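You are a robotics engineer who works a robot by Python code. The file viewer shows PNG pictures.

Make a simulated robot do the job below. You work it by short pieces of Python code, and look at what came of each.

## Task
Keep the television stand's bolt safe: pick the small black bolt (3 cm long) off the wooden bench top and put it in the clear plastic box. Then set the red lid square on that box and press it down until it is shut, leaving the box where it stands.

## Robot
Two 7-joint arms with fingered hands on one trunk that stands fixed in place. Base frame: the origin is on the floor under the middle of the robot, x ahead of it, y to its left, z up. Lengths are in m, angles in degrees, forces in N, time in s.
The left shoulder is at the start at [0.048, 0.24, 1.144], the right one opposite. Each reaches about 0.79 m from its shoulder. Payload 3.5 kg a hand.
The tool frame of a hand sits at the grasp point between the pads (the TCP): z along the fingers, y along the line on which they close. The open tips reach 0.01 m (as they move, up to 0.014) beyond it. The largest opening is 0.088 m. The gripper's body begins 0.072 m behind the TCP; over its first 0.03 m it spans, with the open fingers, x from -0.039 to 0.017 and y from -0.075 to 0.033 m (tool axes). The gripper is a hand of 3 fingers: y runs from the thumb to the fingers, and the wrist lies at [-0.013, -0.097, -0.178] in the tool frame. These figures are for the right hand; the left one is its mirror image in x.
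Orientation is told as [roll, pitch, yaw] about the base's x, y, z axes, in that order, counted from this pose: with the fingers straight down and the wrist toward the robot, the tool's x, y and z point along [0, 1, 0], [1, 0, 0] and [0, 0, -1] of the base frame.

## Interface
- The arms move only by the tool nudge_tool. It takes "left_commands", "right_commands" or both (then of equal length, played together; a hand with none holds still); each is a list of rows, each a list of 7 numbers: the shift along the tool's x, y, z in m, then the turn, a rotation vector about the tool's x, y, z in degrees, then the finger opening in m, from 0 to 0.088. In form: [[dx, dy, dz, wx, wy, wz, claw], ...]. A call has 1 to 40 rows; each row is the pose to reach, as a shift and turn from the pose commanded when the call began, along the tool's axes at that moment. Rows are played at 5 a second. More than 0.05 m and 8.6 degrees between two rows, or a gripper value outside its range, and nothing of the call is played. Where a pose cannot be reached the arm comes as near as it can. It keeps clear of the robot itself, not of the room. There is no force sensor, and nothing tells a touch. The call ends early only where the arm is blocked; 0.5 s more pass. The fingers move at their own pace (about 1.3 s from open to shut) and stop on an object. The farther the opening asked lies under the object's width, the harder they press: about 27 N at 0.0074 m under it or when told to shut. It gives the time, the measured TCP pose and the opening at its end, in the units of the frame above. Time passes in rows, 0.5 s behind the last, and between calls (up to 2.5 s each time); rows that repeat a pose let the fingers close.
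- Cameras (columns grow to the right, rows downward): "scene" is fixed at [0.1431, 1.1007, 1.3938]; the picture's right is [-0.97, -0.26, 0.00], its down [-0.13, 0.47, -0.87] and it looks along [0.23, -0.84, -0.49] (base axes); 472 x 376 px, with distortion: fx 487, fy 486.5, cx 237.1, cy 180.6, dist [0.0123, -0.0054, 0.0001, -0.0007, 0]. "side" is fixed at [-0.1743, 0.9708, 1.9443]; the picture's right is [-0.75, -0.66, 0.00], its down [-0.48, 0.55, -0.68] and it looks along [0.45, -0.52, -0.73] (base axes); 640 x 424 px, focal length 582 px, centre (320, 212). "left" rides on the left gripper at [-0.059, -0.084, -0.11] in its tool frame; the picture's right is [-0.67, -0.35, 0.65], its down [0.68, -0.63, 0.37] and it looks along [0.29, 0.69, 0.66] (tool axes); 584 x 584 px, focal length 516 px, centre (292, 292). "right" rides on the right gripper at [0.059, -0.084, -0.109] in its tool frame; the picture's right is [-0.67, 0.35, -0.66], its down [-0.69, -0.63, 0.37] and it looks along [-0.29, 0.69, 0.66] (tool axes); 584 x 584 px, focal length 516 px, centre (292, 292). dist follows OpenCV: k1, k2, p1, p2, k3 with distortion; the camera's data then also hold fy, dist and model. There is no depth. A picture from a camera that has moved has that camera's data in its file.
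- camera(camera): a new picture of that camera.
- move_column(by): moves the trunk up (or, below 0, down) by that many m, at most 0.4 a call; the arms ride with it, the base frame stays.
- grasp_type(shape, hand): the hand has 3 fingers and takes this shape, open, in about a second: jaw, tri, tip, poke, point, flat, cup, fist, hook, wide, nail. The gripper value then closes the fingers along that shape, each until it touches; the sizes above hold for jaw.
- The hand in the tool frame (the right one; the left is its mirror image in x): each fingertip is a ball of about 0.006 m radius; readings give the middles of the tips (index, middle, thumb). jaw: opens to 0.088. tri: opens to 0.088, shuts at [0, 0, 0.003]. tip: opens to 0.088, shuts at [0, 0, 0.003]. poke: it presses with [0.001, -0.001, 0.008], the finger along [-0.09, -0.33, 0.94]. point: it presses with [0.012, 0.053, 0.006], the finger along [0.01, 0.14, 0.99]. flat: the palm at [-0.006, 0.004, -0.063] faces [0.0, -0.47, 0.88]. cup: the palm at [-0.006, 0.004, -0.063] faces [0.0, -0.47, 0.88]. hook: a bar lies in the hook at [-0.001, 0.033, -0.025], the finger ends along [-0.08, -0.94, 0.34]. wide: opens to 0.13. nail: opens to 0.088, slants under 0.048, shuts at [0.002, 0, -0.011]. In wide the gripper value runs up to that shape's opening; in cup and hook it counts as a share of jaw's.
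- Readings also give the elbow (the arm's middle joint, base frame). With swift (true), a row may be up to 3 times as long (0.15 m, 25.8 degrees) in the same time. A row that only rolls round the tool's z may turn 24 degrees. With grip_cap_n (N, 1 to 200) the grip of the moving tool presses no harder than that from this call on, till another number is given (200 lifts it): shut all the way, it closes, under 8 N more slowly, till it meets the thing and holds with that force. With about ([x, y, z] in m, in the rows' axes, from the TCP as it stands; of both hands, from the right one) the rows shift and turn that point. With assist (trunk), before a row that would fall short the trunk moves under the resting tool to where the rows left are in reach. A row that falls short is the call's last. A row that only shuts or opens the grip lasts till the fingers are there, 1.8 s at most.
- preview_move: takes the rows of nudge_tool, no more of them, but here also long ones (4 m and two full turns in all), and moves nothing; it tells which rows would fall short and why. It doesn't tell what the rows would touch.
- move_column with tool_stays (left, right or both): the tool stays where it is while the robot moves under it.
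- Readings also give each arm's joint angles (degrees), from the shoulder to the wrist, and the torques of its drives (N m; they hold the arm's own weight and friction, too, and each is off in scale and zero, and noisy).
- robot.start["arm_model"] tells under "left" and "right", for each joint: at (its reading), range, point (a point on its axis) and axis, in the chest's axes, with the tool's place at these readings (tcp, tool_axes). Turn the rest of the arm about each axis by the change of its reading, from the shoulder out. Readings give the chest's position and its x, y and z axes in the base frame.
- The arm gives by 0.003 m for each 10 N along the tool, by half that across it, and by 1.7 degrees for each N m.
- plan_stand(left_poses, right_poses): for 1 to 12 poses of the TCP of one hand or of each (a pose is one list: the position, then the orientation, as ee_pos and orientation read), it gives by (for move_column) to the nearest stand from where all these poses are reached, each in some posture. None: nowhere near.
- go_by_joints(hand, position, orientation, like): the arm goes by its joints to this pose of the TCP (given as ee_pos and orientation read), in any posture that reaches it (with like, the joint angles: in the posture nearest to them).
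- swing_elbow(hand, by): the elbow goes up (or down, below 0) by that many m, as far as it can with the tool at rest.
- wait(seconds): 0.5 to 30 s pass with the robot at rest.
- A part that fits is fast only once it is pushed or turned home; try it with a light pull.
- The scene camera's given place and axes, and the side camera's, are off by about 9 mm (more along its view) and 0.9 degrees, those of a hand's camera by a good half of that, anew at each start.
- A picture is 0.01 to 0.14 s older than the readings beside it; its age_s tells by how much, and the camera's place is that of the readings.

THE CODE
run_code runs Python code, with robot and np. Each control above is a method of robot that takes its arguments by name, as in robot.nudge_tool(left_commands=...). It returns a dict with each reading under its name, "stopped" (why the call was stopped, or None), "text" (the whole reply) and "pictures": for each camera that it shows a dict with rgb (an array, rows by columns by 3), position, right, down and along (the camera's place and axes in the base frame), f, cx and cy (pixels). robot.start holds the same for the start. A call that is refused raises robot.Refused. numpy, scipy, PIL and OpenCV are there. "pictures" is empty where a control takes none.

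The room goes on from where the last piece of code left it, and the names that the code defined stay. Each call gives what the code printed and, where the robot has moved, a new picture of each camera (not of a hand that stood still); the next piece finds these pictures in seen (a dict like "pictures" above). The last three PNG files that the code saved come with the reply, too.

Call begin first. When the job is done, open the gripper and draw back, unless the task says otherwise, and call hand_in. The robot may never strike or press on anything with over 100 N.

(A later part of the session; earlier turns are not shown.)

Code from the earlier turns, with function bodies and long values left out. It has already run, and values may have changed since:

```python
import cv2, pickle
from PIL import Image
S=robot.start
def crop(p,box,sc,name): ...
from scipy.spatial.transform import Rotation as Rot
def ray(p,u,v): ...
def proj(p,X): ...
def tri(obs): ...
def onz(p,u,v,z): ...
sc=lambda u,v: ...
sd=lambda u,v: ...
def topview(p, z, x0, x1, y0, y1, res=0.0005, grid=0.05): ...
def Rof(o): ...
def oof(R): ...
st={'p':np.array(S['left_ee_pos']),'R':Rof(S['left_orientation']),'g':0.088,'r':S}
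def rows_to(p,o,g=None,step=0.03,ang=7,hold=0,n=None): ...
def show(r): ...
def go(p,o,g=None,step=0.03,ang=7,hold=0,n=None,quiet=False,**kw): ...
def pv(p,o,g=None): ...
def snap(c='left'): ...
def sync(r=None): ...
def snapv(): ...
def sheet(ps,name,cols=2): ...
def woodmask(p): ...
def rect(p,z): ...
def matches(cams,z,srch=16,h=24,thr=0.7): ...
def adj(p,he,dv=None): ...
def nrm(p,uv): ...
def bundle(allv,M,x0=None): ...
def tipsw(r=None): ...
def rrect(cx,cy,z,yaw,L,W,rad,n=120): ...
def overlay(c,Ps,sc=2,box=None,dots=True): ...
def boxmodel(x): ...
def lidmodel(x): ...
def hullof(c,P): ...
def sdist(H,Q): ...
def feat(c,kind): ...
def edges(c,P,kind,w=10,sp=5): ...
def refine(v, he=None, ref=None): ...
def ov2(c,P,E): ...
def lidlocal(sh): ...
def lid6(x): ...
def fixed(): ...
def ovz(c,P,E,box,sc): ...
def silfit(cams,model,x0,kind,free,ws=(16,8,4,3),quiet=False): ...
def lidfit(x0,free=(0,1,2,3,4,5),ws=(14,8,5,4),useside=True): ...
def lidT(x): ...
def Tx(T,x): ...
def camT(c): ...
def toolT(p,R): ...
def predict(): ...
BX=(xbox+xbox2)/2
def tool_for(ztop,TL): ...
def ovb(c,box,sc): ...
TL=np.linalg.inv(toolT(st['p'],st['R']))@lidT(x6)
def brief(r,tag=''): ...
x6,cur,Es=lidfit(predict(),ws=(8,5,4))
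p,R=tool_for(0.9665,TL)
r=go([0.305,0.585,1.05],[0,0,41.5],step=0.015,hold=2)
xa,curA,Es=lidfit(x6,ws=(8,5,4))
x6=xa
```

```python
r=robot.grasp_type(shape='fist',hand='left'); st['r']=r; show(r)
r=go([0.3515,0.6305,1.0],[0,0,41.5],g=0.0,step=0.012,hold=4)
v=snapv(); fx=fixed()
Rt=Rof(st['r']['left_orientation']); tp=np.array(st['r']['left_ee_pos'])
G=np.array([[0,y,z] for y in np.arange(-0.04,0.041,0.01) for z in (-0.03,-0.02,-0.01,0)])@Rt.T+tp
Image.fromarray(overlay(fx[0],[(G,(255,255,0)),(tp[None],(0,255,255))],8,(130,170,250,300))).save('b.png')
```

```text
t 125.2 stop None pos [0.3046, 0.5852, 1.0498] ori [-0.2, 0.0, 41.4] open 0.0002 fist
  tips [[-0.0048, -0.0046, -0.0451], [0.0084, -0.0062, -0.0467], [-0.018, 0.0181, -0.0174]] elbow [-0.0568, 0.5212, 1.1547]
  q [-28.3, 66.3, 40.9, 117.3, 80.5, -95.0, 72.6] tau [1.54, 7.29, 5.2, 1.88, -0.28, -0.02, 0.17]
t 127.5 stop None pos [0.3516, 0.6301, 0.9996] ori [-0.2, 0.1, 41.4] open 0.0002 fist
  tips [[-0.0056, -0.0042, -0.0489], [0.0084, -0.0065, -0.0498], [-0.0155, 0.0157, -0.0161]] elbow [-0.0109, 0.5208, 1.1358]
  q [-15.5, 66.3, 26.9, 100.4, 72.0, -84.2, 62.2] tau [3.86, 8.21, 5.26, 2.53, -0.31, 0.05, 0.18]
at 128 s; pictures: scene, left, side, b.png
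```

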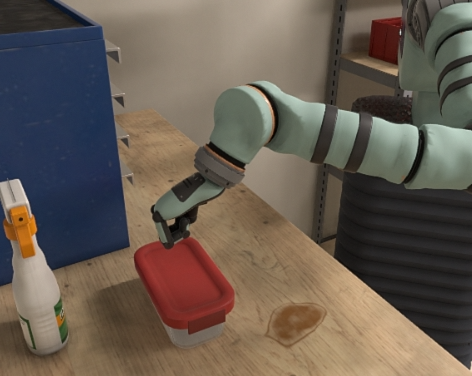

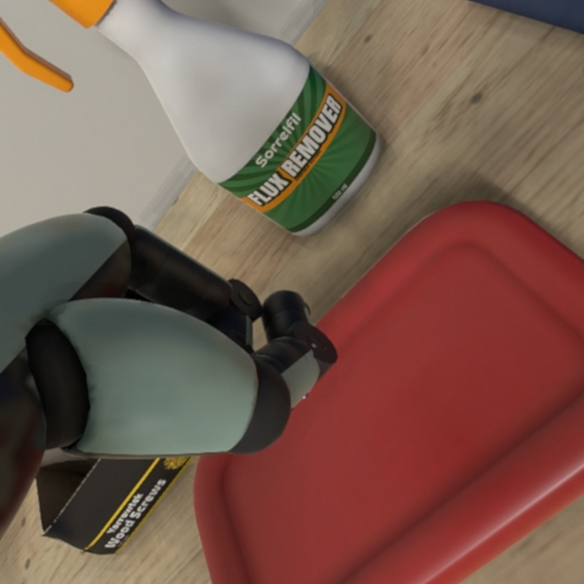

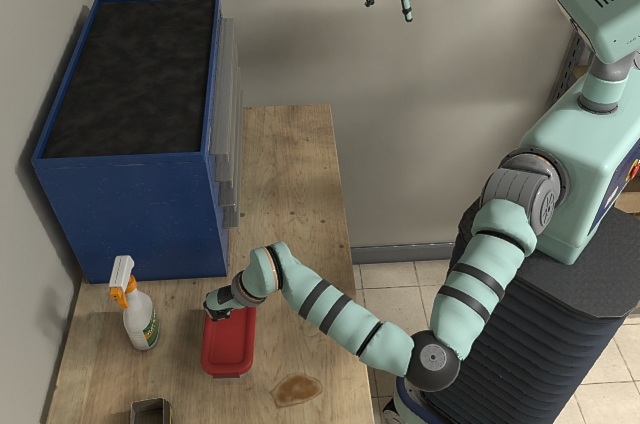

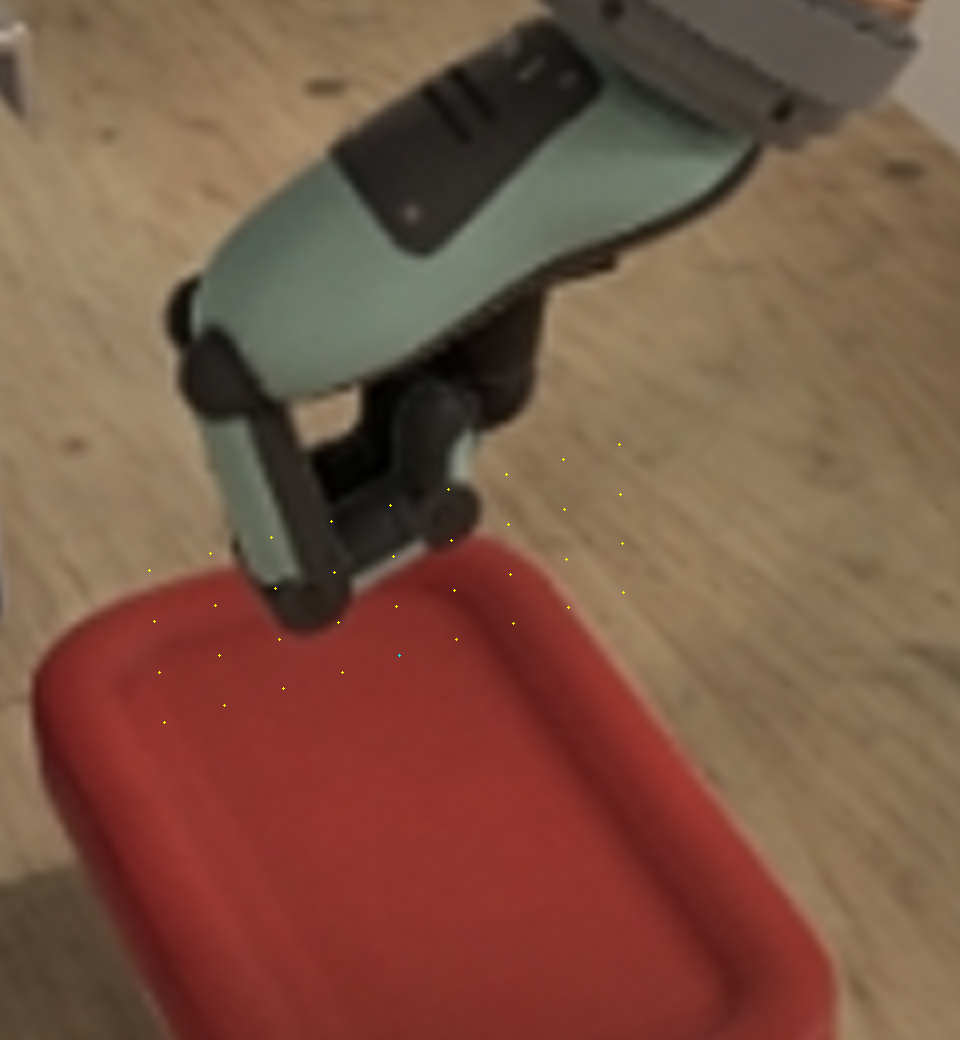

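```python
AM=S['arm_model']['left']
def jac(r,pt=None):
    q=np.array(r['left_joint angles'])-np.array(AM['at']); Rm=np.eye(3); t=np.zeros(3); ax=[];ps=[]
    for k in range(7):
        a=np.array(AM['axis'][k]);p=np.array(AM['point'][k]); ax.append(Rm@a); ps.append(Rm@p+t)
        Q=Rot.from_rotvec(a/np.linalg.norm(a)*np.radians(q[k])).as_matrix(); t=t+Rm@(p-Q@p); Rm=Rm@Q
    C=np.array(r['chest axes']).T; o=np.array(r['chest position']); tcp=C@(Rm@np.array(AM['tcp'])+t)+o
    pt=tcp if pt is None else pt
    return np.array([np.cross(C@a,pt-(C@p+o)) for a,p in zip(ax,ps)]),tcp
Rp=Rof([0,0,41.5])@Rot.from_euler('x',22,degrees=True).as_matrix()
KC=np.array([-0.004,0.016,-0.018])
def press_pose(zk,dl=0.0): 
    u=np.array([np.cos(np.radians(BX[3])),np.sin(np.radians(BX[3])),0])
    return np.array([0.3512,0.6303,zk])+dl*u-Rp@KC
pv(press_pose(0.985),Rp); pv(press_pose(0.945),Rp)
r=go(press_pose(1.0),Rp,step=0.01,ang=4,quiet=True)
r=go(press_pose(0.98),Rp,step=0.005,hold=2); print(tipsw(),jac(r)[1]); print(jac(r)[0])
Image.fromarray(overlay(fixed()[0],[(np.array([[0.3512,0.6303,0.964]]),(255,255,0))],6,(110,170,270,360))).save('b.png')
```

```text
every row is in reach
left fingertips at the last pose, as now bent (base frame): [[0.347, 0.625, 1.021], [0.337, 0.633, 1.022], [0.358, 0.62, 0.984]]
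every row is in reach
left fingertips at the last pose, as now bent (base frame): [[0.347, 0.625, 0.981], [0.337, 0.633, 0.982], [0.358, 0.62, 0.944]]
t 130.6 stop None pos [0.3324, 0.6196, 0.9712] ori [0.0, 21.9, 41.2] open 0.0002 fist
  tips [[-0.0056, -0.0042, -0.0489], [0.0084, -0.0065, -0.0498], [-0.0155, 0.0157, -0.0161]] elbow [0.029, 0.5282, 1.158]
  q [-5.9, 72.4, 15.2, 85.5, 94.3, -98.0, 60.8] tau [5.01, 9.08, 5.08, 2.46, -0.16, -0.01, 0.2]
[[0.3469 0.6248 1.0181]
 [0.3363 0.6342 1.0198]
 [0.3581 0.6215 0.9803]] [0.3307 0.6168 0.9734]
[[ 0.3907 -0.0942  0.2867]
 [ 0.0465  0.2243  0.3623]
 [ 0.1478  0.1115  0.3214]
 [ 0.1349 -0.2618  0.0978]
 [ 0.0374 -0.1991 -0.0015]
 [ 0.1762 -0.0666  0.0211]
 [ 0.0288 -0.0142  0.0033]]
at 131 s; pictures: scene, left, side, b.png
```

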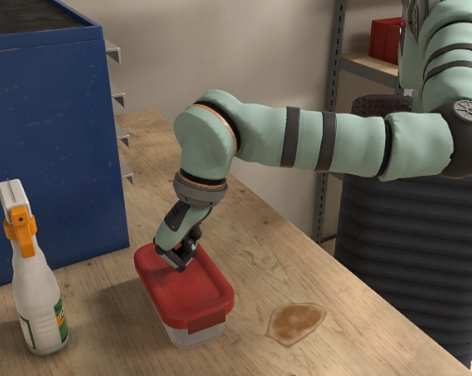

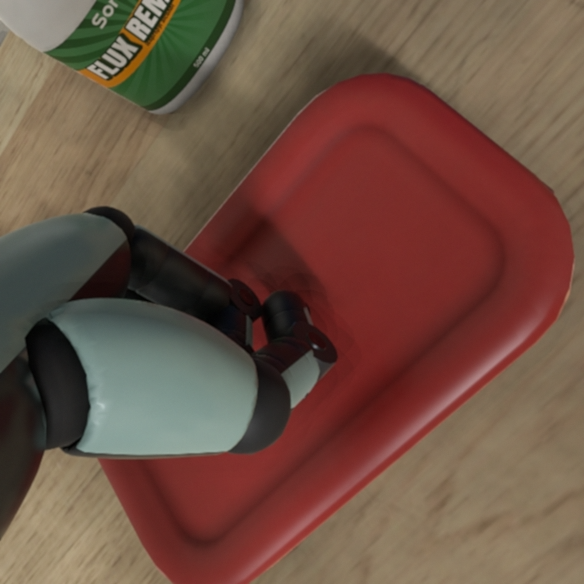

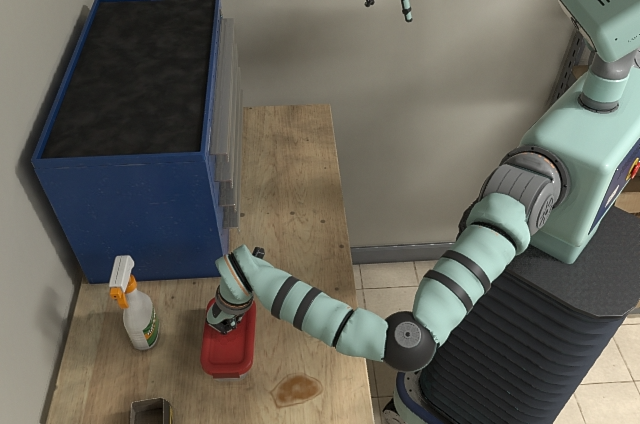

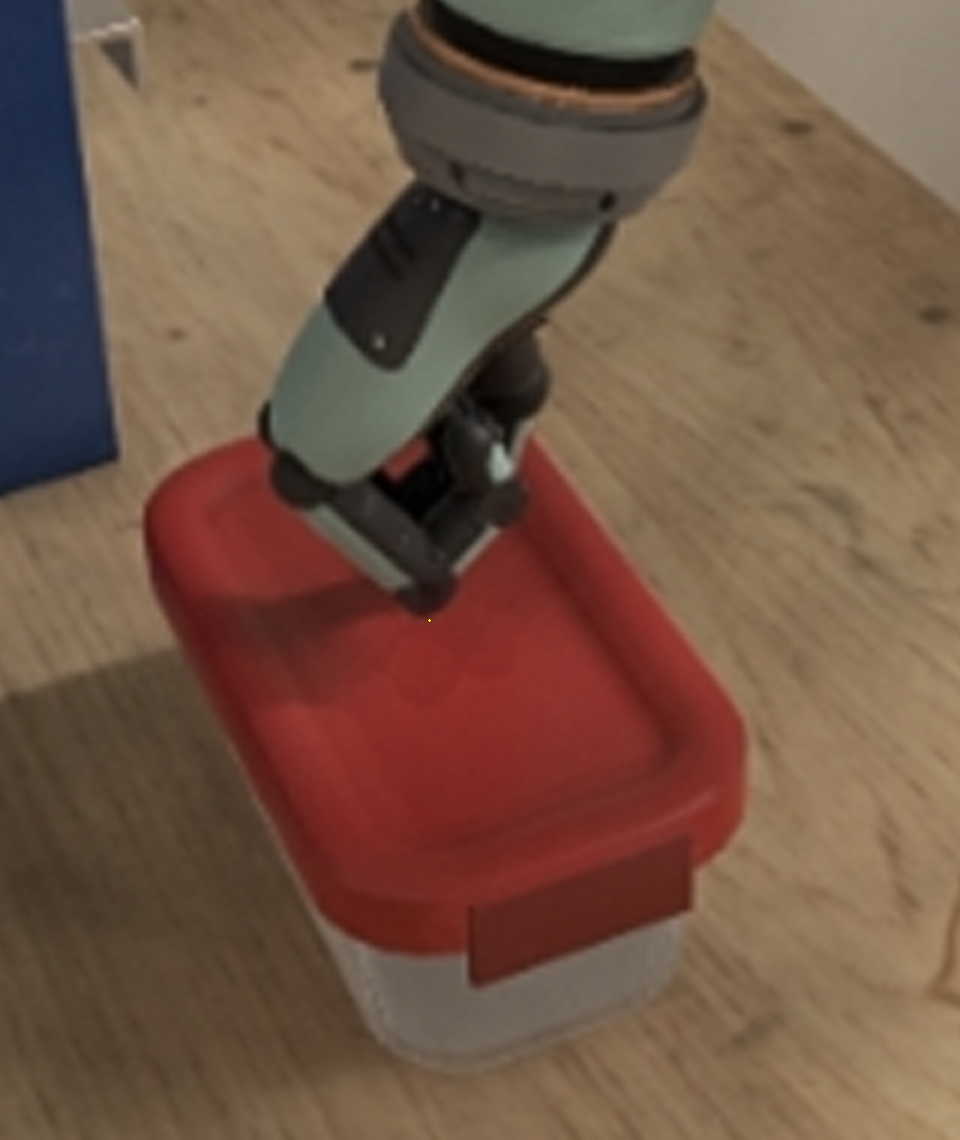

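```python
tau0=np.array(st['r']['left_joint torques'])
SG=np.array([0.4,0.3,0.2,0.2,0.05,0.05,0.03])
def force(r):
    J,tcp=jac(r); J,_=jac(r,tcp+Rp@KC); d=tau0-np.array(r['left_joint torques'])
    return np.linalg.lstsq(J/SG[:,None],d/SG,rcond=None)[0]
def lidquick():
    x,_=silfit(fixed(),lid6,x6,'lid',[0,1,2,3,4],ws=(12,9),quiet=True); return x[:5]
def pstep(zk,dl=0.0,hold=1):
    r=go(press_pose(zk,dl),Rp,step=0.002,hold=hold,quiet=True); F=force(r)
    print(round(zk,4),'z',r['left_ee_pos'][2],'d',((np.array(r['left_ee_pos'])-st['p'])*1000).round(1),'ori',r['left_orientation'],'F',F.round(1),'thumb',r['left_fingertips'][2],'lid',lidquick())
    return r,F
print(lidquick())
for zk in np.arange(0.976,0.955,-0.002):
    r,F=pstep(zk)
    if r['stopped'] or np.linalg.norm(F)>20: break
```

```text
[ 0.3509  0.6305  0.9669 10.6624  9.5523]
0.976 z 0.9644 d [ 0.2  0.1 -0.9] ori [0.0, 21.9, 41.2] F [ 0.3  0.2 -0.9] thumb [-0.0155, 0.0157, -0.0161] lid [ 0.3509  0.6304  0.967  10.7501  9.5521]
0.974 z 0.9644 d [-1.   0.   1.1] ori [0.0, 21.9, 41.2] F [ 0.2  0.1 -0.6] thumb [-0.0155, 0.0157, -0.0161] lid [ 0.3509  0.6305  0.967  10.6607  9.5753]
0.972 z 0.962 d [ 0.7 -1.1  0.7] ori [0.0, 21.9, 41.2] F [-0.4 -0.4  0.4] thumb [-0.0155, 0.0157, -0.0161] lid [ 0.3509  0.6305  0.967  10.7111  9.5321]
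0.97 z 0.9616 d [-0.5 -0.3  2.3] ori [-0.1, 21.7, 41.3] F [-0.9 -1.   2.9] thumb [-0.0164, 0.0144, -0.0175] lid [ 0.3509  0.6306  0.967  10.6277  9.5921]
0.968 z 0.9598 d [ 0.7 -0.5  2.5] ori [-0.2, 21.5, 41.2] F [-1.7 -1.5  5.8] thumb [-0.0164, 0.0144, -0.0175] lid [ 0.3511  0.6307  0.9671 10.7444  9.5952]
0.966 z 0.9594 d [ 0.8 -0.8  4.1] ori [-0.2, 21.2, 41.1] F [-2.4 -2.1  9.1] thumb [-0.0164, 0.0144, -0.0175] lid [ 0.3511  0.6309  0.9671 10.6787  9.554 ]
0.964 z 0.9595 d [ 0.6 -0.9  6.2] ori [-0.3, 21.0, 41.1] F [-2.3 -1.9 12.1] thumb [-0.0165, 0.0159, -0.017] lid [ 0.3514  0.6306  0.9668 10.7566  9.5977]
0.962 z 0.9608 d [ 0.  -0.2  9.5] ori [-0.4, 20.7, 41.1] F [-2.  -1.5 13.9] thumb [-0.0153, 0.0153, -0.0182] lid [ 0.3515  0.6305  0.9667 10.7116  9.5756]
0.96 z 0.9605 d [ 0.4 -0.1 11.2] ori [-0.5, 20.4, 41.1] F [-2.4 -1.2 16.3] thumb [-0.0158, 0.0147, -0.0179] lid [ 0.3516  0.6305  0.9667 10.732   9.6117]
0.958 z 0.9583 d [ 0.  -1.2 11. ] ori [-0.7, 20.5, 41.2] F [-3.  -1.4 18.7] thumb [-0.0163, 0.0156, -0.0193] lid [ 0.3517  0.6305  0.9667 10.9282  9.5914]
0.956 z 0.9578 d [-0.3 -1.6 12.5] ori [-0.8, 20.3, 41.0] F [-3.4 -1.6 20.4] thumb [-0.0163, 0.0156, -0.0193] lid [ 0.3515  0.6307  0.9669 10.8458  9.6103]
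at 140 s; pictures: scene, right, left, side
```

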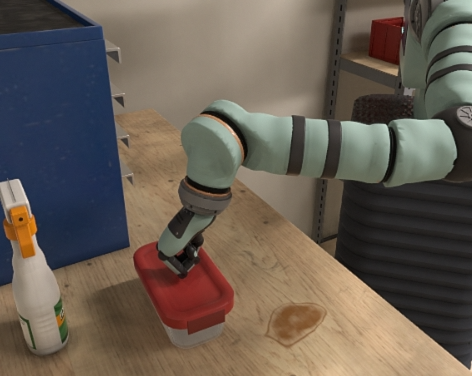

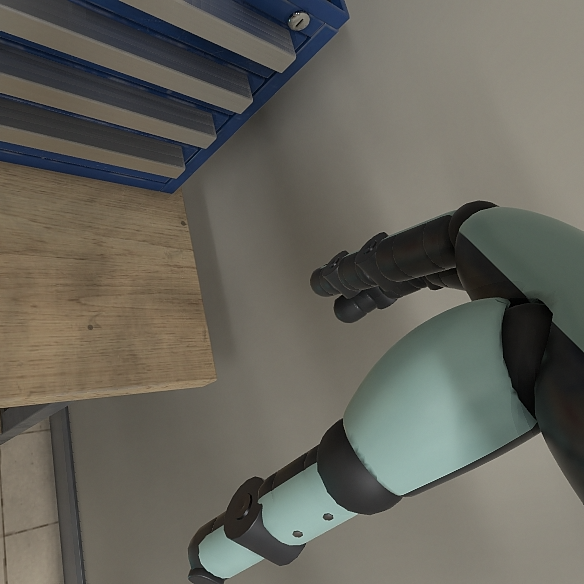

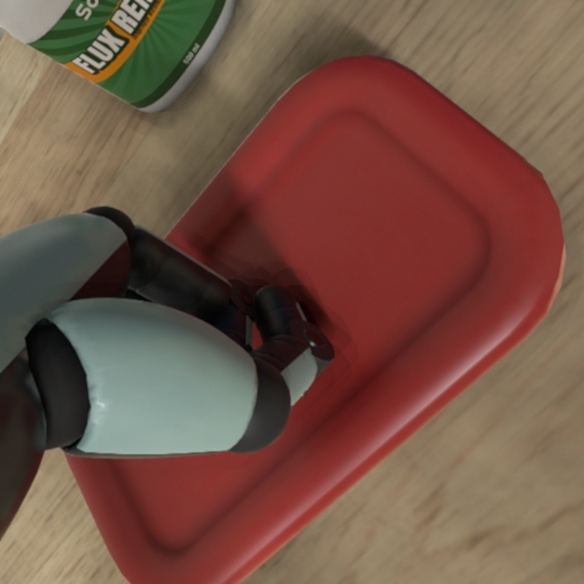

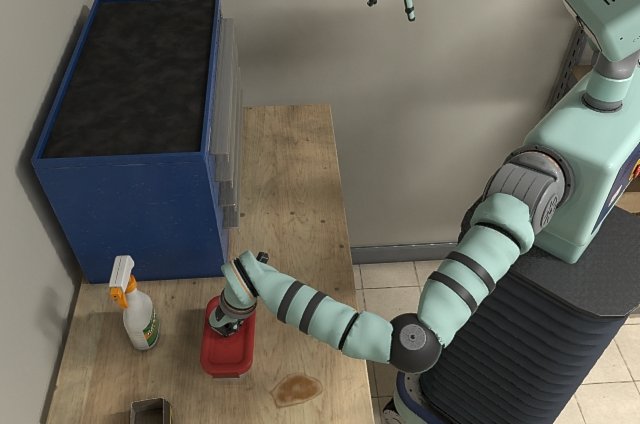

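```python
for zk in np.arange(0.954,0.941,-0.002):
    r,F=pstep(zk)
    if r['stopped'] or np.linalg.norm(F)>35 or lidquick()[2]<0.9655: break
```

```text
0.954 z 0.9571 d [-0.7 -1.2 13.8] ori [-0.7, 19.9, 40.9] F [-3.4 -1.5 22.3] thumb [-0.016, 0.0157, -0.0204] lid [ 0.3516  0.6305  0.9667 10.7353  9.5604]
0.952 z 0.957 d [-0.6 -1.2 15.7] ori [-0.8, 19.7, 41.0] F [-4.9 -2.5 25.9] thumb [-0.016, 0.0157, -0.0204] lid [ 0.3516  0.6307  0.9668 10.6338  9.5108]
0.95 z 0.9566 d [-0.6 -1.7 17.3] ori [-0.8, 19.5, 41.0] F [-4.6 -2.  28.5] thumb [-0.016, 0.0157, -0.0204] lid [ 0.3516  0.6307  0.9669 10.6569  9.5907]
0.948 z 0.9548 d [-1.1 -3.2 17.5] ori [-0.9, 19.3, 41.1] F [-4.2 -1.1 30.1] thumb [-0.016, 0.0157, -0.0204] lid [ 0.3517  0.6306  0.9668 10.6951  9.5521]
0.946 z 0.9546 d [-1.  -3.4 19.3] ori [-1.0, 19.0, 41.1] F [-4.7 -1.4 32.5] thumb [-0.016, 0.0157, -0.0204] lid [ 0.3517  0.6306  0.9668 10.7978  9.5786]
0.944 z 0.9548 d [-1.5 -3.6 21.5] ori [-1.1, 18.9, 41.0] F [-5.2 -1.2 34.8] thumb [-0.0153, 0.0143, -0.0209] lid [ 0.3517  0.6306  0.9668 10.7149  9.5645]
at 145 s; pictures: scene, right, left, side
```

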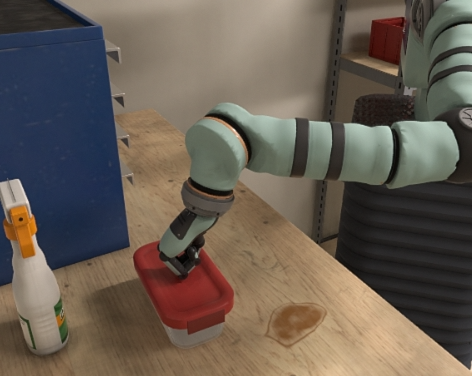

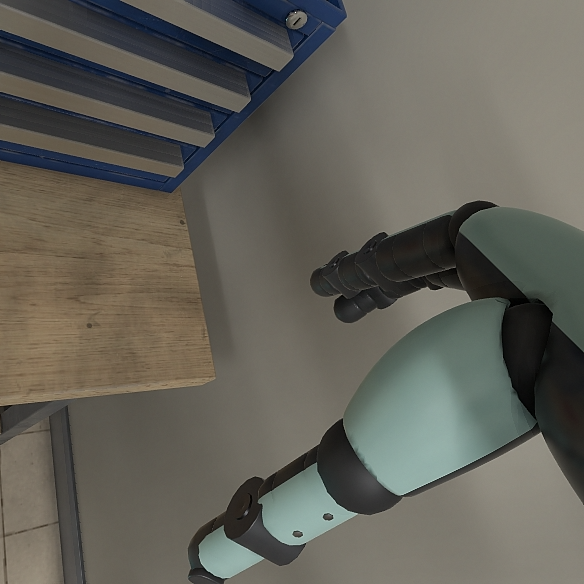

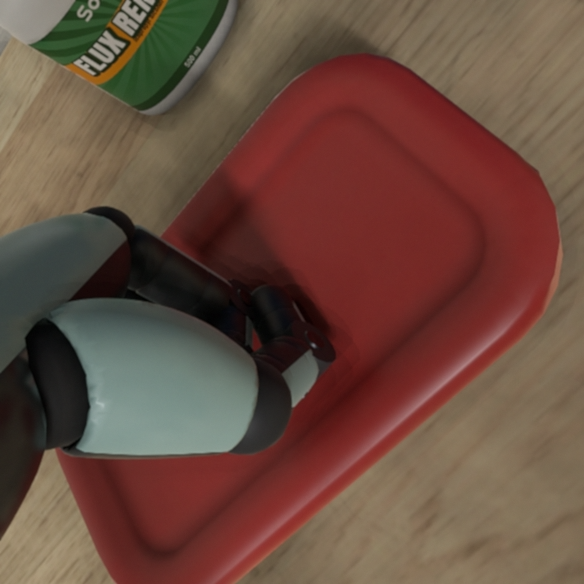

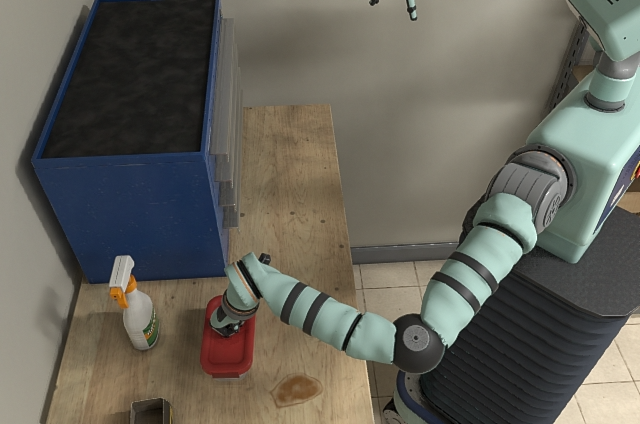

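```python
r=go(press_pose(0.972),Rp,step=0.003,hold=1,quiet=True); print(force(r))
r=go(press_pose(1.0),Rp,step=0.008,quiet=True)
r=go([0.305,0.585,1.05],[0,0,41.5],step=0.015,ang=4,hold=2)
xb_,curB,Es=lidfit(x6,ws=(8,5,4)); print(xa[:6]); print(BX[:4])
for cur_ in (curA,curB):
    silfit(cur_[1:],lid6,xa,'lid',[0,1,2,3,4,5],ws=(9,9))
A=cv2.resize(curA[1]['rgb'][225:360,120:250],None,fx=6,fy=6,interpolation=cv2.INTER_CUBIC);B=cv2.resize(curB[1]['rgb'][225:360,120:250],None,fx=6,fy=6,interpolation=cv2.INTER_CUBIC)
Image.fromarray(np.hstack([A,B,np.clip(128+3*(B.astype(int)-A),0,255).astype(np.uint8)])).save('b.png')
```

```text
[ 1.6433 -0.0805  5.5272]
t 150.2 stop None pos [0.3044, 0.5839, 1.0496] ori [-0.2, -0.2, 41.5] open 0.0805 fist
  tips [[-0.0056, -0.0042, -0.0489], [0.0084, -0.0065, -0.0498], [-0.016, 0.0158, -0.0172]] elbow [-0.0552, 0.5169, 1.1571]
  q [-27.9, 65.7, 40.4, 117.5, 79.7, -94.9, 72.7] tau [1.43, 7.54, 5.29, 2.01, -0.22, -0.03, 0.18]
refine 432 [ 0.0257 -0.083   0.6561  0.5913 -0.0173 -0.8194] 0.17
[  0.3483   0.6263   0.9669   9.8248   9.7961 131.7553   0.1687   0.0963   0.0294   0.0176   0.0028] [(155, 0.05), (128, 0.24), (99, 0.03)] sd [0.0001 0.     0.0001 0.1193 0.0988 0.0685]
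[  0.351    0.6302   0.9667  10.014    9.9054 132.034 ]
[  0.3515   0.6305   0.9592 -48.4568]
[  0.3508   0.6304   0.9669  10.3466   9.4583 131.7968   0.1687   0.0963   0.0294   0.0176   0.0028] [(130, 0.04), (103, 0.23)] sd [0.0002 0.0003 0.0003 0.3655 0.1529 0.151 ]
[  0.3482   0.6264   0.9668  10.4238   9.4707 131.463    0.1687   0.0963   0.0294   0.0176   0.0028] [(127, 0.1), (100, 0.12)] sd [0.0002 0.0003 0.0003 0.3694 0.1512 0.1546]
at 150 s; pictures: scene, right, left, side
```

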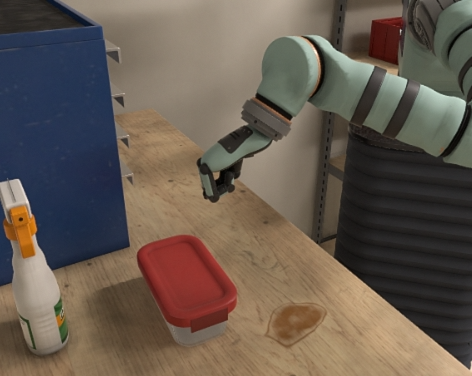

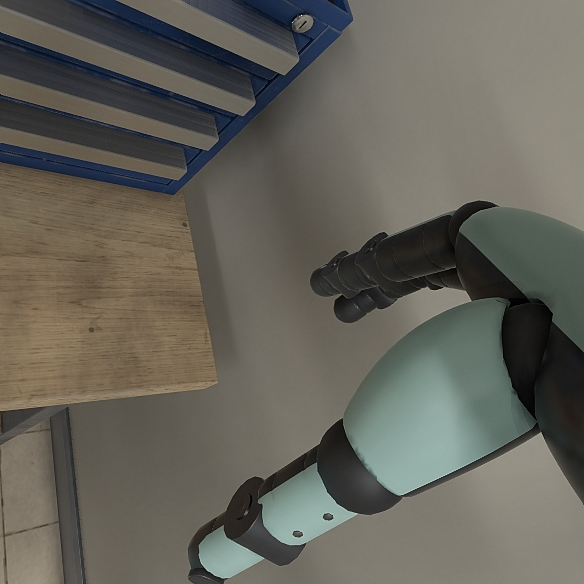

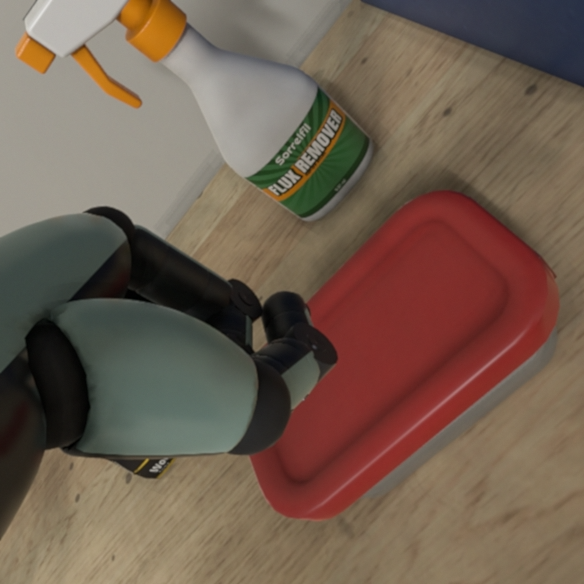

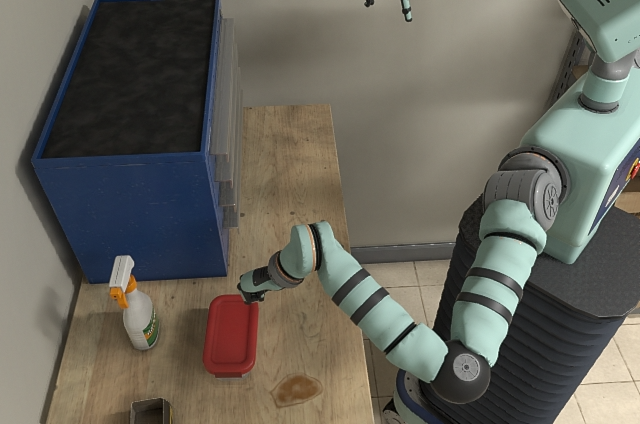

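```python
x6=xb_
r=robot.grasp_type(shape='wide',hand='left'); st['r']=r; st['g']=0.118; sync()
GP=np.array([0.3483,0.6263])+0.0007*np.array([0.664,-0.748])
r=go([*GP,1.02],[0,0,41.7],g=0.116,step=0.015,hold=1,quiet=True)
r=go([*GP,0.975],[0,0,41.7],step=0.01,hold=1)
e=GP-np.array(r['left_ee_pos'][:2]); print(e)
r=go([*(GP+0.6*e),0.9595],[0,0,41.7],g=0.108,step=0.005,hold=2); print(tipsw())
r=go(st['p'],st['R'],g=0.100,n=1,hold=3); print(tipsw())
r=go(st['p'],st['R'],g=0.08,n=1,hold=7,grip_cap_n=10); print(tipsw())
xg,curG,Es=lidfit(x6,ws=(8,5,4))
```

```text
t 153.9 stop None pos [0.3489, 0.6258, 0.9747] ori [0.1, 0.1, 41.8] open 0.1197 wide
  tips [[-0.0053, 0.0644, -0.0071], [0.0094, 0.0645, -0.0044], [-0.0001, -0.0635, -0.0074]] elbow [-0.0156, 0.5152, 1.1243]
  q [-15.5, 63.6, 24.2, 100.3, 67.6, -81.7, 62.2] tau [3.08, 8.18, 5.15, 2.86, -0.32, 0.04, 0.14]
[-0.0001 -0.    ]
t 155.1 stop None pos [0.3481, 0.6271, 0.959] ori [0.1, 0.1, 41.8] open 0.1065 wide
  tips [[-0.0046, 0.059, -0.0031], [0.0101, 0.0597, -0.0024], [-0.0005, -0.0603, -0.0037]] elbow [-0.017, 0.5114, 1.1135]
  q [-15.0, 62.2, 22.7, 99.3, 65.3, -79.8, 61.3] tau [2.95, 8.75, 5.47, 3.21, -0.27, 0.06, 0.19]
[[0.3952 0.663  0.962 ]
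 [0.3859 0.6744 0.9613]
 [0.3035 0.5865 0.9628]]
t 157.2 stop None pos [0.3482, 0.6272, 0.9593] ori [0.1, 0.0, 41.8] open 0.0989 wide
  tips [[-0.0052, 0.0537, 0.0002], [0.0092, 0.0552, 0.001], [0.0001, -0.056, -0.0017]] elbow [-0.017, 0.5114, 1.1135]
  q [-15.0, 62.2, 22.7, 99.3, 65.3, -79.7, 61.3] tau [2.56, 7.64, 4.88, 2.89, -0.27, -0.01, 0.17]
[[0.3917 0.6591 0.9591]
 [0.3832 0.6709 0.9583]
 [0.3064 0.5899 0.961 ]]
t 159.4 stop None pos [0.3476, 0.6255, 0.9599] ori [0.1, 0.0, 41.8] open 0.0962 wide
  tips [[-0.0052, 0.0537, 0.0002], [0.0086, 0.0529, 0.0012], [0.0, -0.0528, -0.0013]] elbow [-0.013, 0.5111, 1.1189]
  q [-15.0, 62.2, 22.8, 99.3, 65.5, -79.8, 61.2] tau [2.96, 8.03, 4.32, 2.22, -0.26, 0.05, 0.18]
[[0.3911 0.6574 0.9597]
 [0.3813 0.6672 0.9587]
 [0.3082 0.5903 0.9612]]
refine 103 [-0.1312 -0.6728  0.2267 -0.1463 -0.0961  1.156 ] 0.28
[  0.3477   0.6255   0.9671   9.5446   9.8668 131.3898   0.1687   0.0963   0.0294   0.0176   0.0028] [(144, 0.25), (91, 0.25), (71, 0.25)] sd [0.     0.0001 0.0001 0.1642 0.0796 0.0755]
at 159 s; pictures: scene, left, side
```

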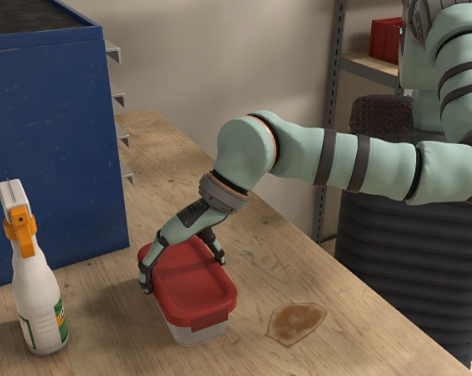

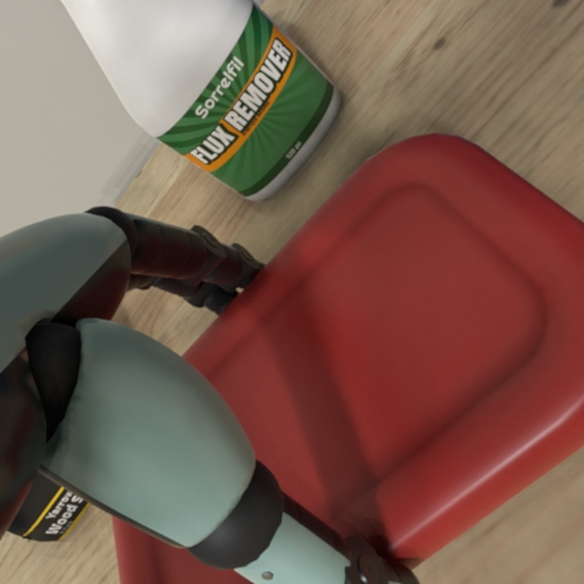

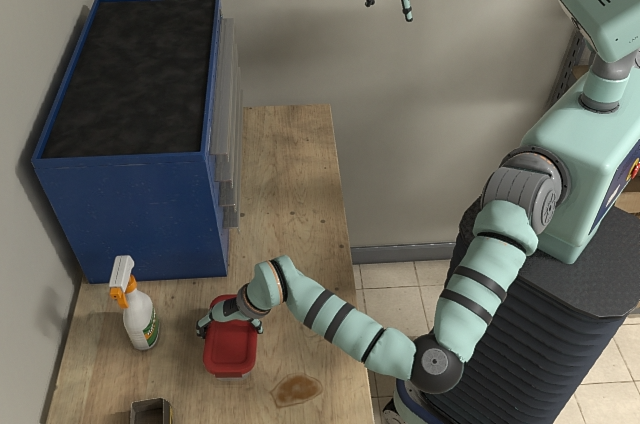

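```python
pG=st['p'].copy()
r=go(pG+[0,0,0.0065],st['R'],step=0.0015,hold=2)
xh,curH,Es=lidfit(xg+np.r_[0,0,0.005,np.zeros(8)],ws=(8,5,4))
def pair(c1,c2,box,sc):
    A,B=[cv2.resize(c['rgb'][box[1]:box[3],box[0]:box[2]],None,fx=sc,fy=sc,interpolation=cv2.INTER_CUBIC) for c in (c1,c2)]
    im=np.ascontiguousarray(np.hstack([A,B]))
    for y in range(0,im.shape[0],60): 
        for x in range(0,im.shape[1],20): im[y,x:x+3]=(0,255,255)
    return im
Image.fromarray(pair(curG[1],curH[1],(155,295,245,360),10)).save('b.png')
```

```text
t 160.9 stop None pos [0.3475, 0.6269, 0.9649] ori [0.1, 0.1, 41.8] open 0.0958 wide
  tips [[-0.0052, 0.0536, 0.0], [0.0086, 0.0529, 0.0012], [0.0, -0.0528, -0.0013]] elbow [-0.0146, 0.513, 1.1212]
  q [-15.3, 62.8, 23.4, 99.5, 66.3, -80.3, 61.4] tau [3.97, 8.48, 5.36, 3.04, -0.33, 0.09, 0.19]
refine 93 [ 0.007  -1.0753  1.3007  0.6    -1.1498  0.0219] 0.25
[  0.3479   0.6273   0.9707   9.7888   7.4579 131.3633   0.1687   0.0963   0.0294   0.0176   0.0028] [(137, 0.23), (87, 0.24), (68, 0.24)] sd [0.     0.0001 0.0001 0.1702 0.0843 0.0746]
at 161 s; pictures: scene, left, side, b.png
```

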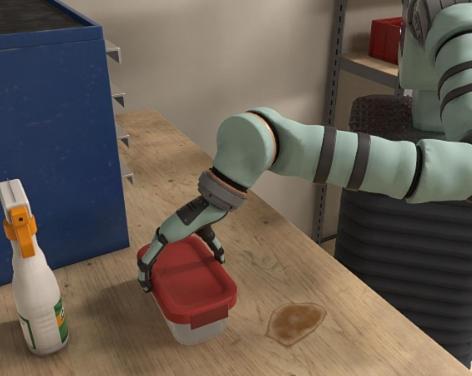

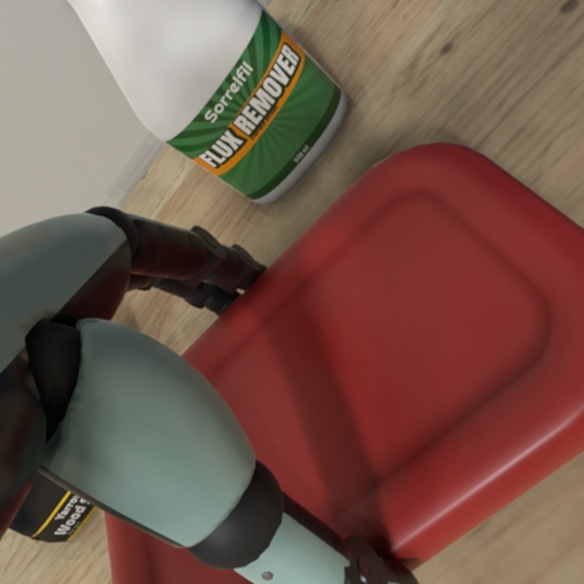

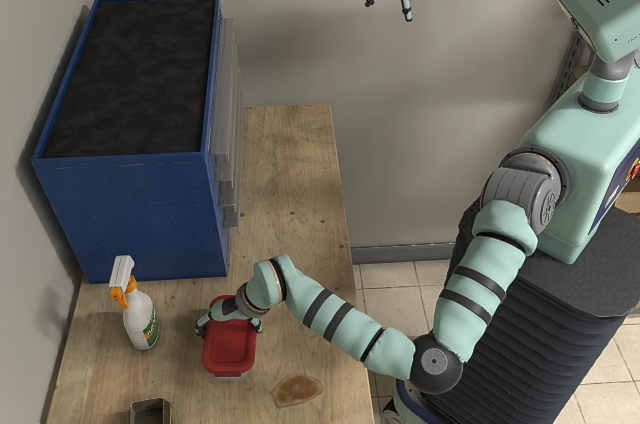

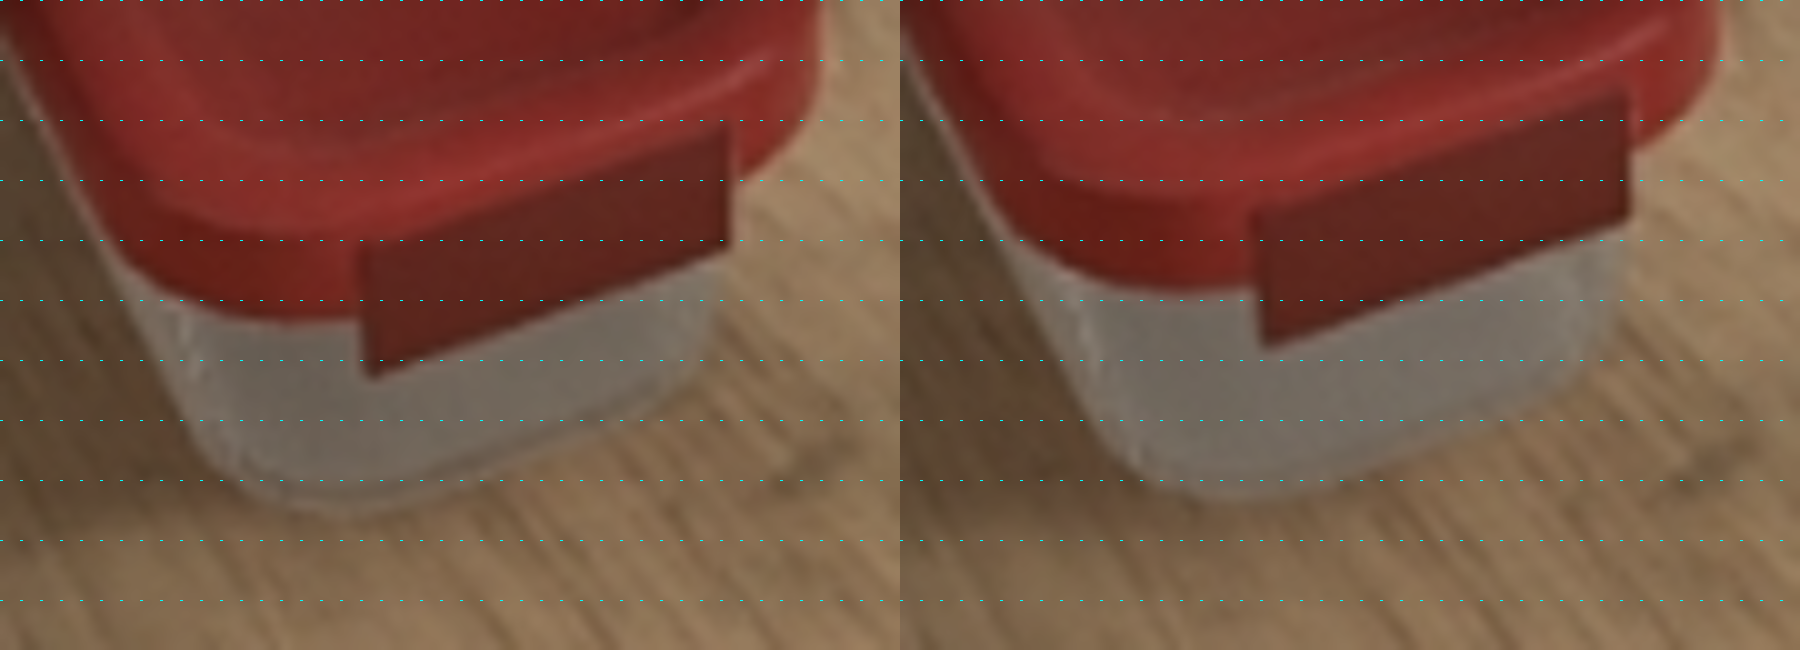

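```python
r=go(pG+[0,0,0.0115],st['R'],step=0.0015,hold=4)
xi,curI,Es=lidfit(xh+np.r_[0,0,0.005,np.zeros(8)],ws=(8,5,4))
def boxunder(xl):
    b=BX.copy(); b[:2]=xg[:2]; b[3]=xg[5]-180; P=boxmodel(b); T=lidT(xl)@np.linalg.inv(lidT(xg)); return P@T[:3,:3].T+T[:3,3]
def ov3(c,xl,box,sc):
    im=np.ascontiguousarray(cv2.resize(c['rgb'],None,fx=sc,fy=sc,interpolation=cv2.INTER_CUBIC))
    for P,col in ((boxunder(xl),(0,255,0)),(boxunder(xg),(255,255,0))):
        cv2.polylines(im,[np.round(((hullof(c,P)+.5)*sc-.5)*16).astype(np.int32)],True,col,1,cv2.LINE_AA,4)
    return im[box[1]*sc:box[3]*sc,box[0]*sc:box[2]*sc]
Image.fromarray(np.hstack([ov3(curG[1],xg,(155,295,245,360),10),ov3(curI[1],xi,(155,295,245,360),10)])).save('a.png')
Image.fromarray(pair(curG[1],curI[1],(155,295,245,360),10)).save('b.png')
```

```text
t 162.6 stop None pos [0.3479, 0.6269, 0.9706] ori [0.1, 0.1, 41.8] open 0.095 wide
  tips [[-0.0063, 0.0528, 0.0013], [0.0086, 0.0529, 0.0012], [-0.0004, -0.054, -0.0009]] elbow [-0.0129, 0.5146, 1.1234]
  q [-15.4, 63.3, 23.8, 100.0, 67.0, -81.1, 61.9] tau [4.11, 8.35, 5.46, 2.99, -0.33, 0.08, 0.2]
refine 106 [ 0.3973 -0.9256 -0.4455 -0.2604  0.3662  0.3576] 0.3
[  0.3476   0.6259   0.9758   9.516    6.452  131.0067   0.1687   0.0963   0.0294   0.0176   0.0028] [(137, 0.25), (89, 0.25), (66, 0.13)] sd [0.     0.0001 0.0001 0.1675 0.0836 0.0798]
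at 163 s; pictures: scene, left, side, a.png, b.png
```

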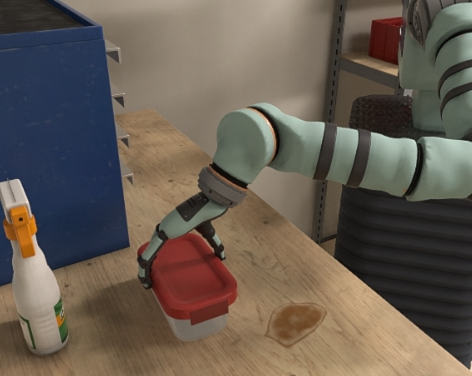

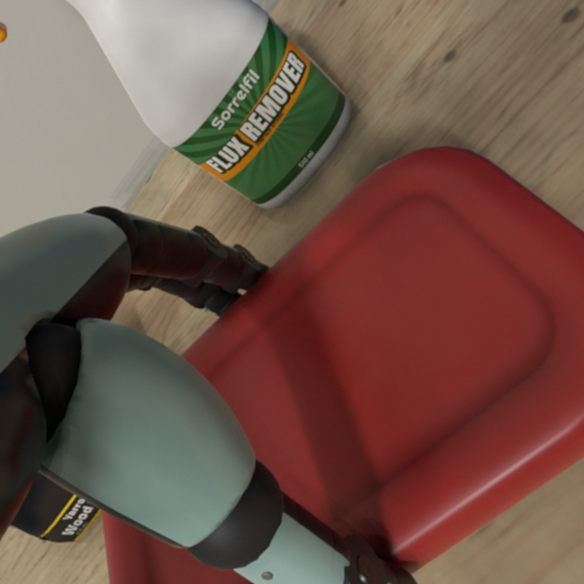

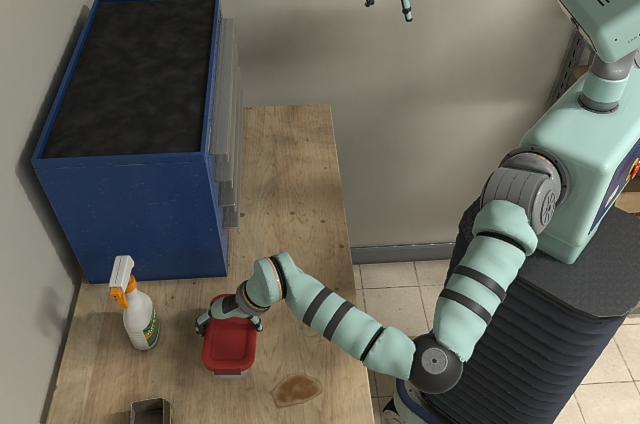

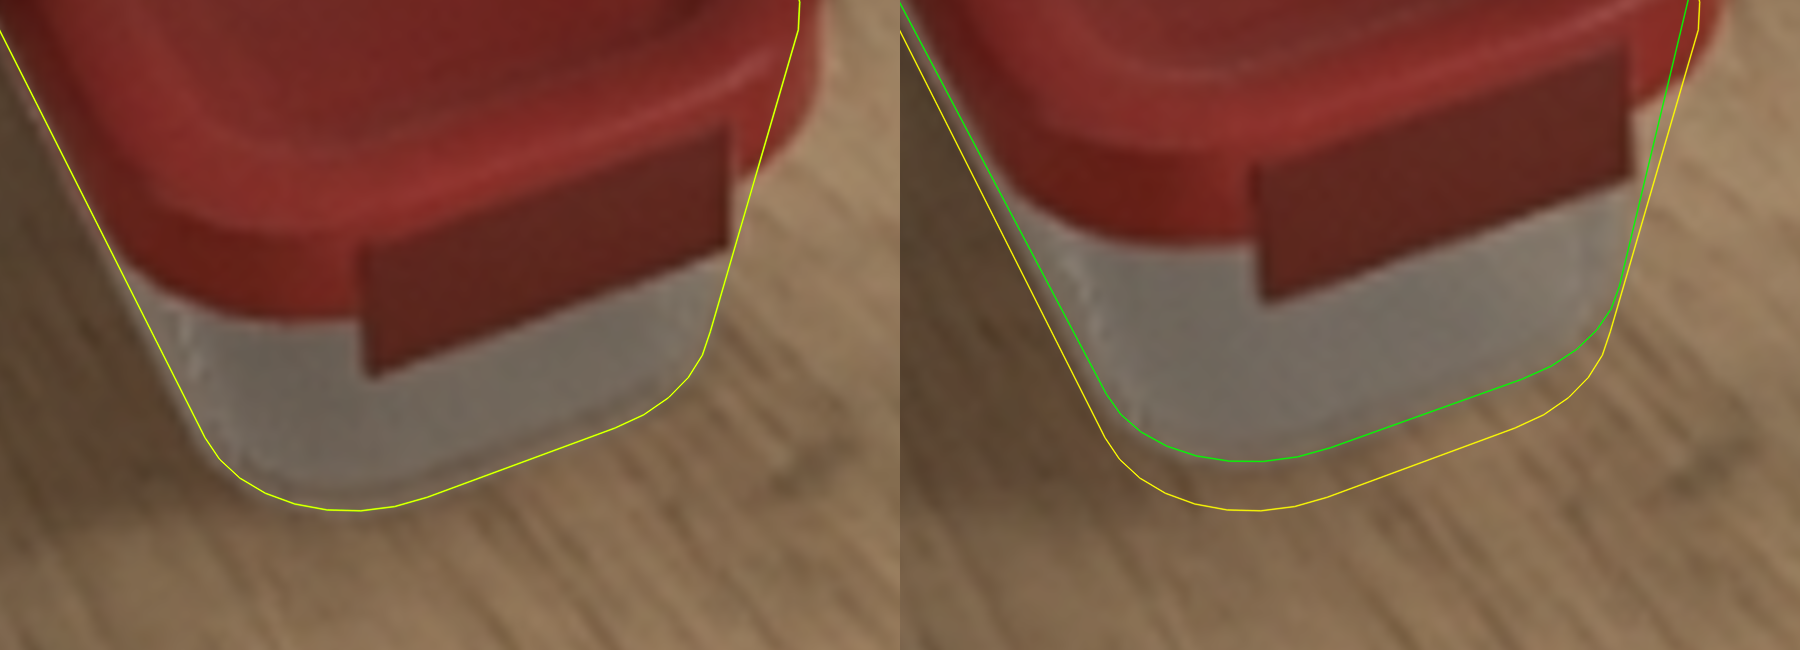

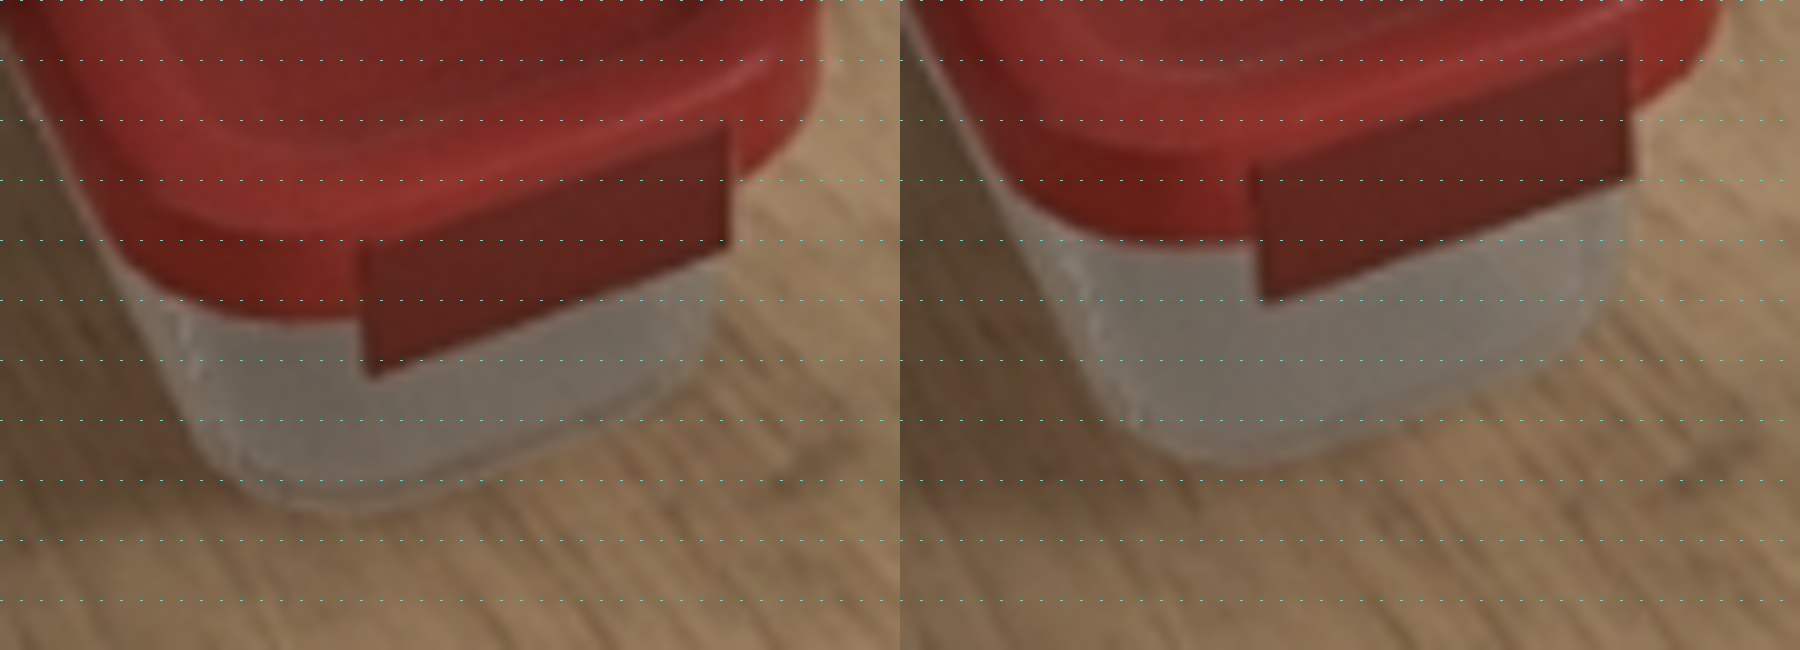

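```python
d=np.r_[BX[:2]-xg[:2],0]; print(d)
r=go(pG+d+[0,0,0.0115],st['R'],step=0.002,hold=1,quiet=True)
r=go(pG+d+[0,0,0.001],st['R'],step=0.0015,hold=2,quiet=True); brief(r)
x0=xg.copy(); x0[:2]=BX[:2]
xj,curJ,Es=lidfit(x0,ws=(12,8,5,4))
```

```text
[0.0038 0.005  0.    ]
 cmd [0.3525 0.6308 0.9605] d [-0.1773  0.7081  1.    ] ori [0.1, 0.0, 41.8] open 0.0941 tau [3.75, 8.07, 4.33, 2.93, -0.12, 0.01, 0.17]
refine 82 [-0.7654 -1.1769  0.4125 -0.138  -0.0859  0.7925] 0.21
[  0.3513   0.6308   0.9672   9.6972   9.8298 131.4378   0.1687   0.0963   0.0294   0.0176   0.0028] [(131, 0.23), (91, 0.25), (69, 0.25)] sd [0.     0.0001 0.0001 0.1843 0.0838 0.0746]
at 166 s; pictures: scene, left, side
```

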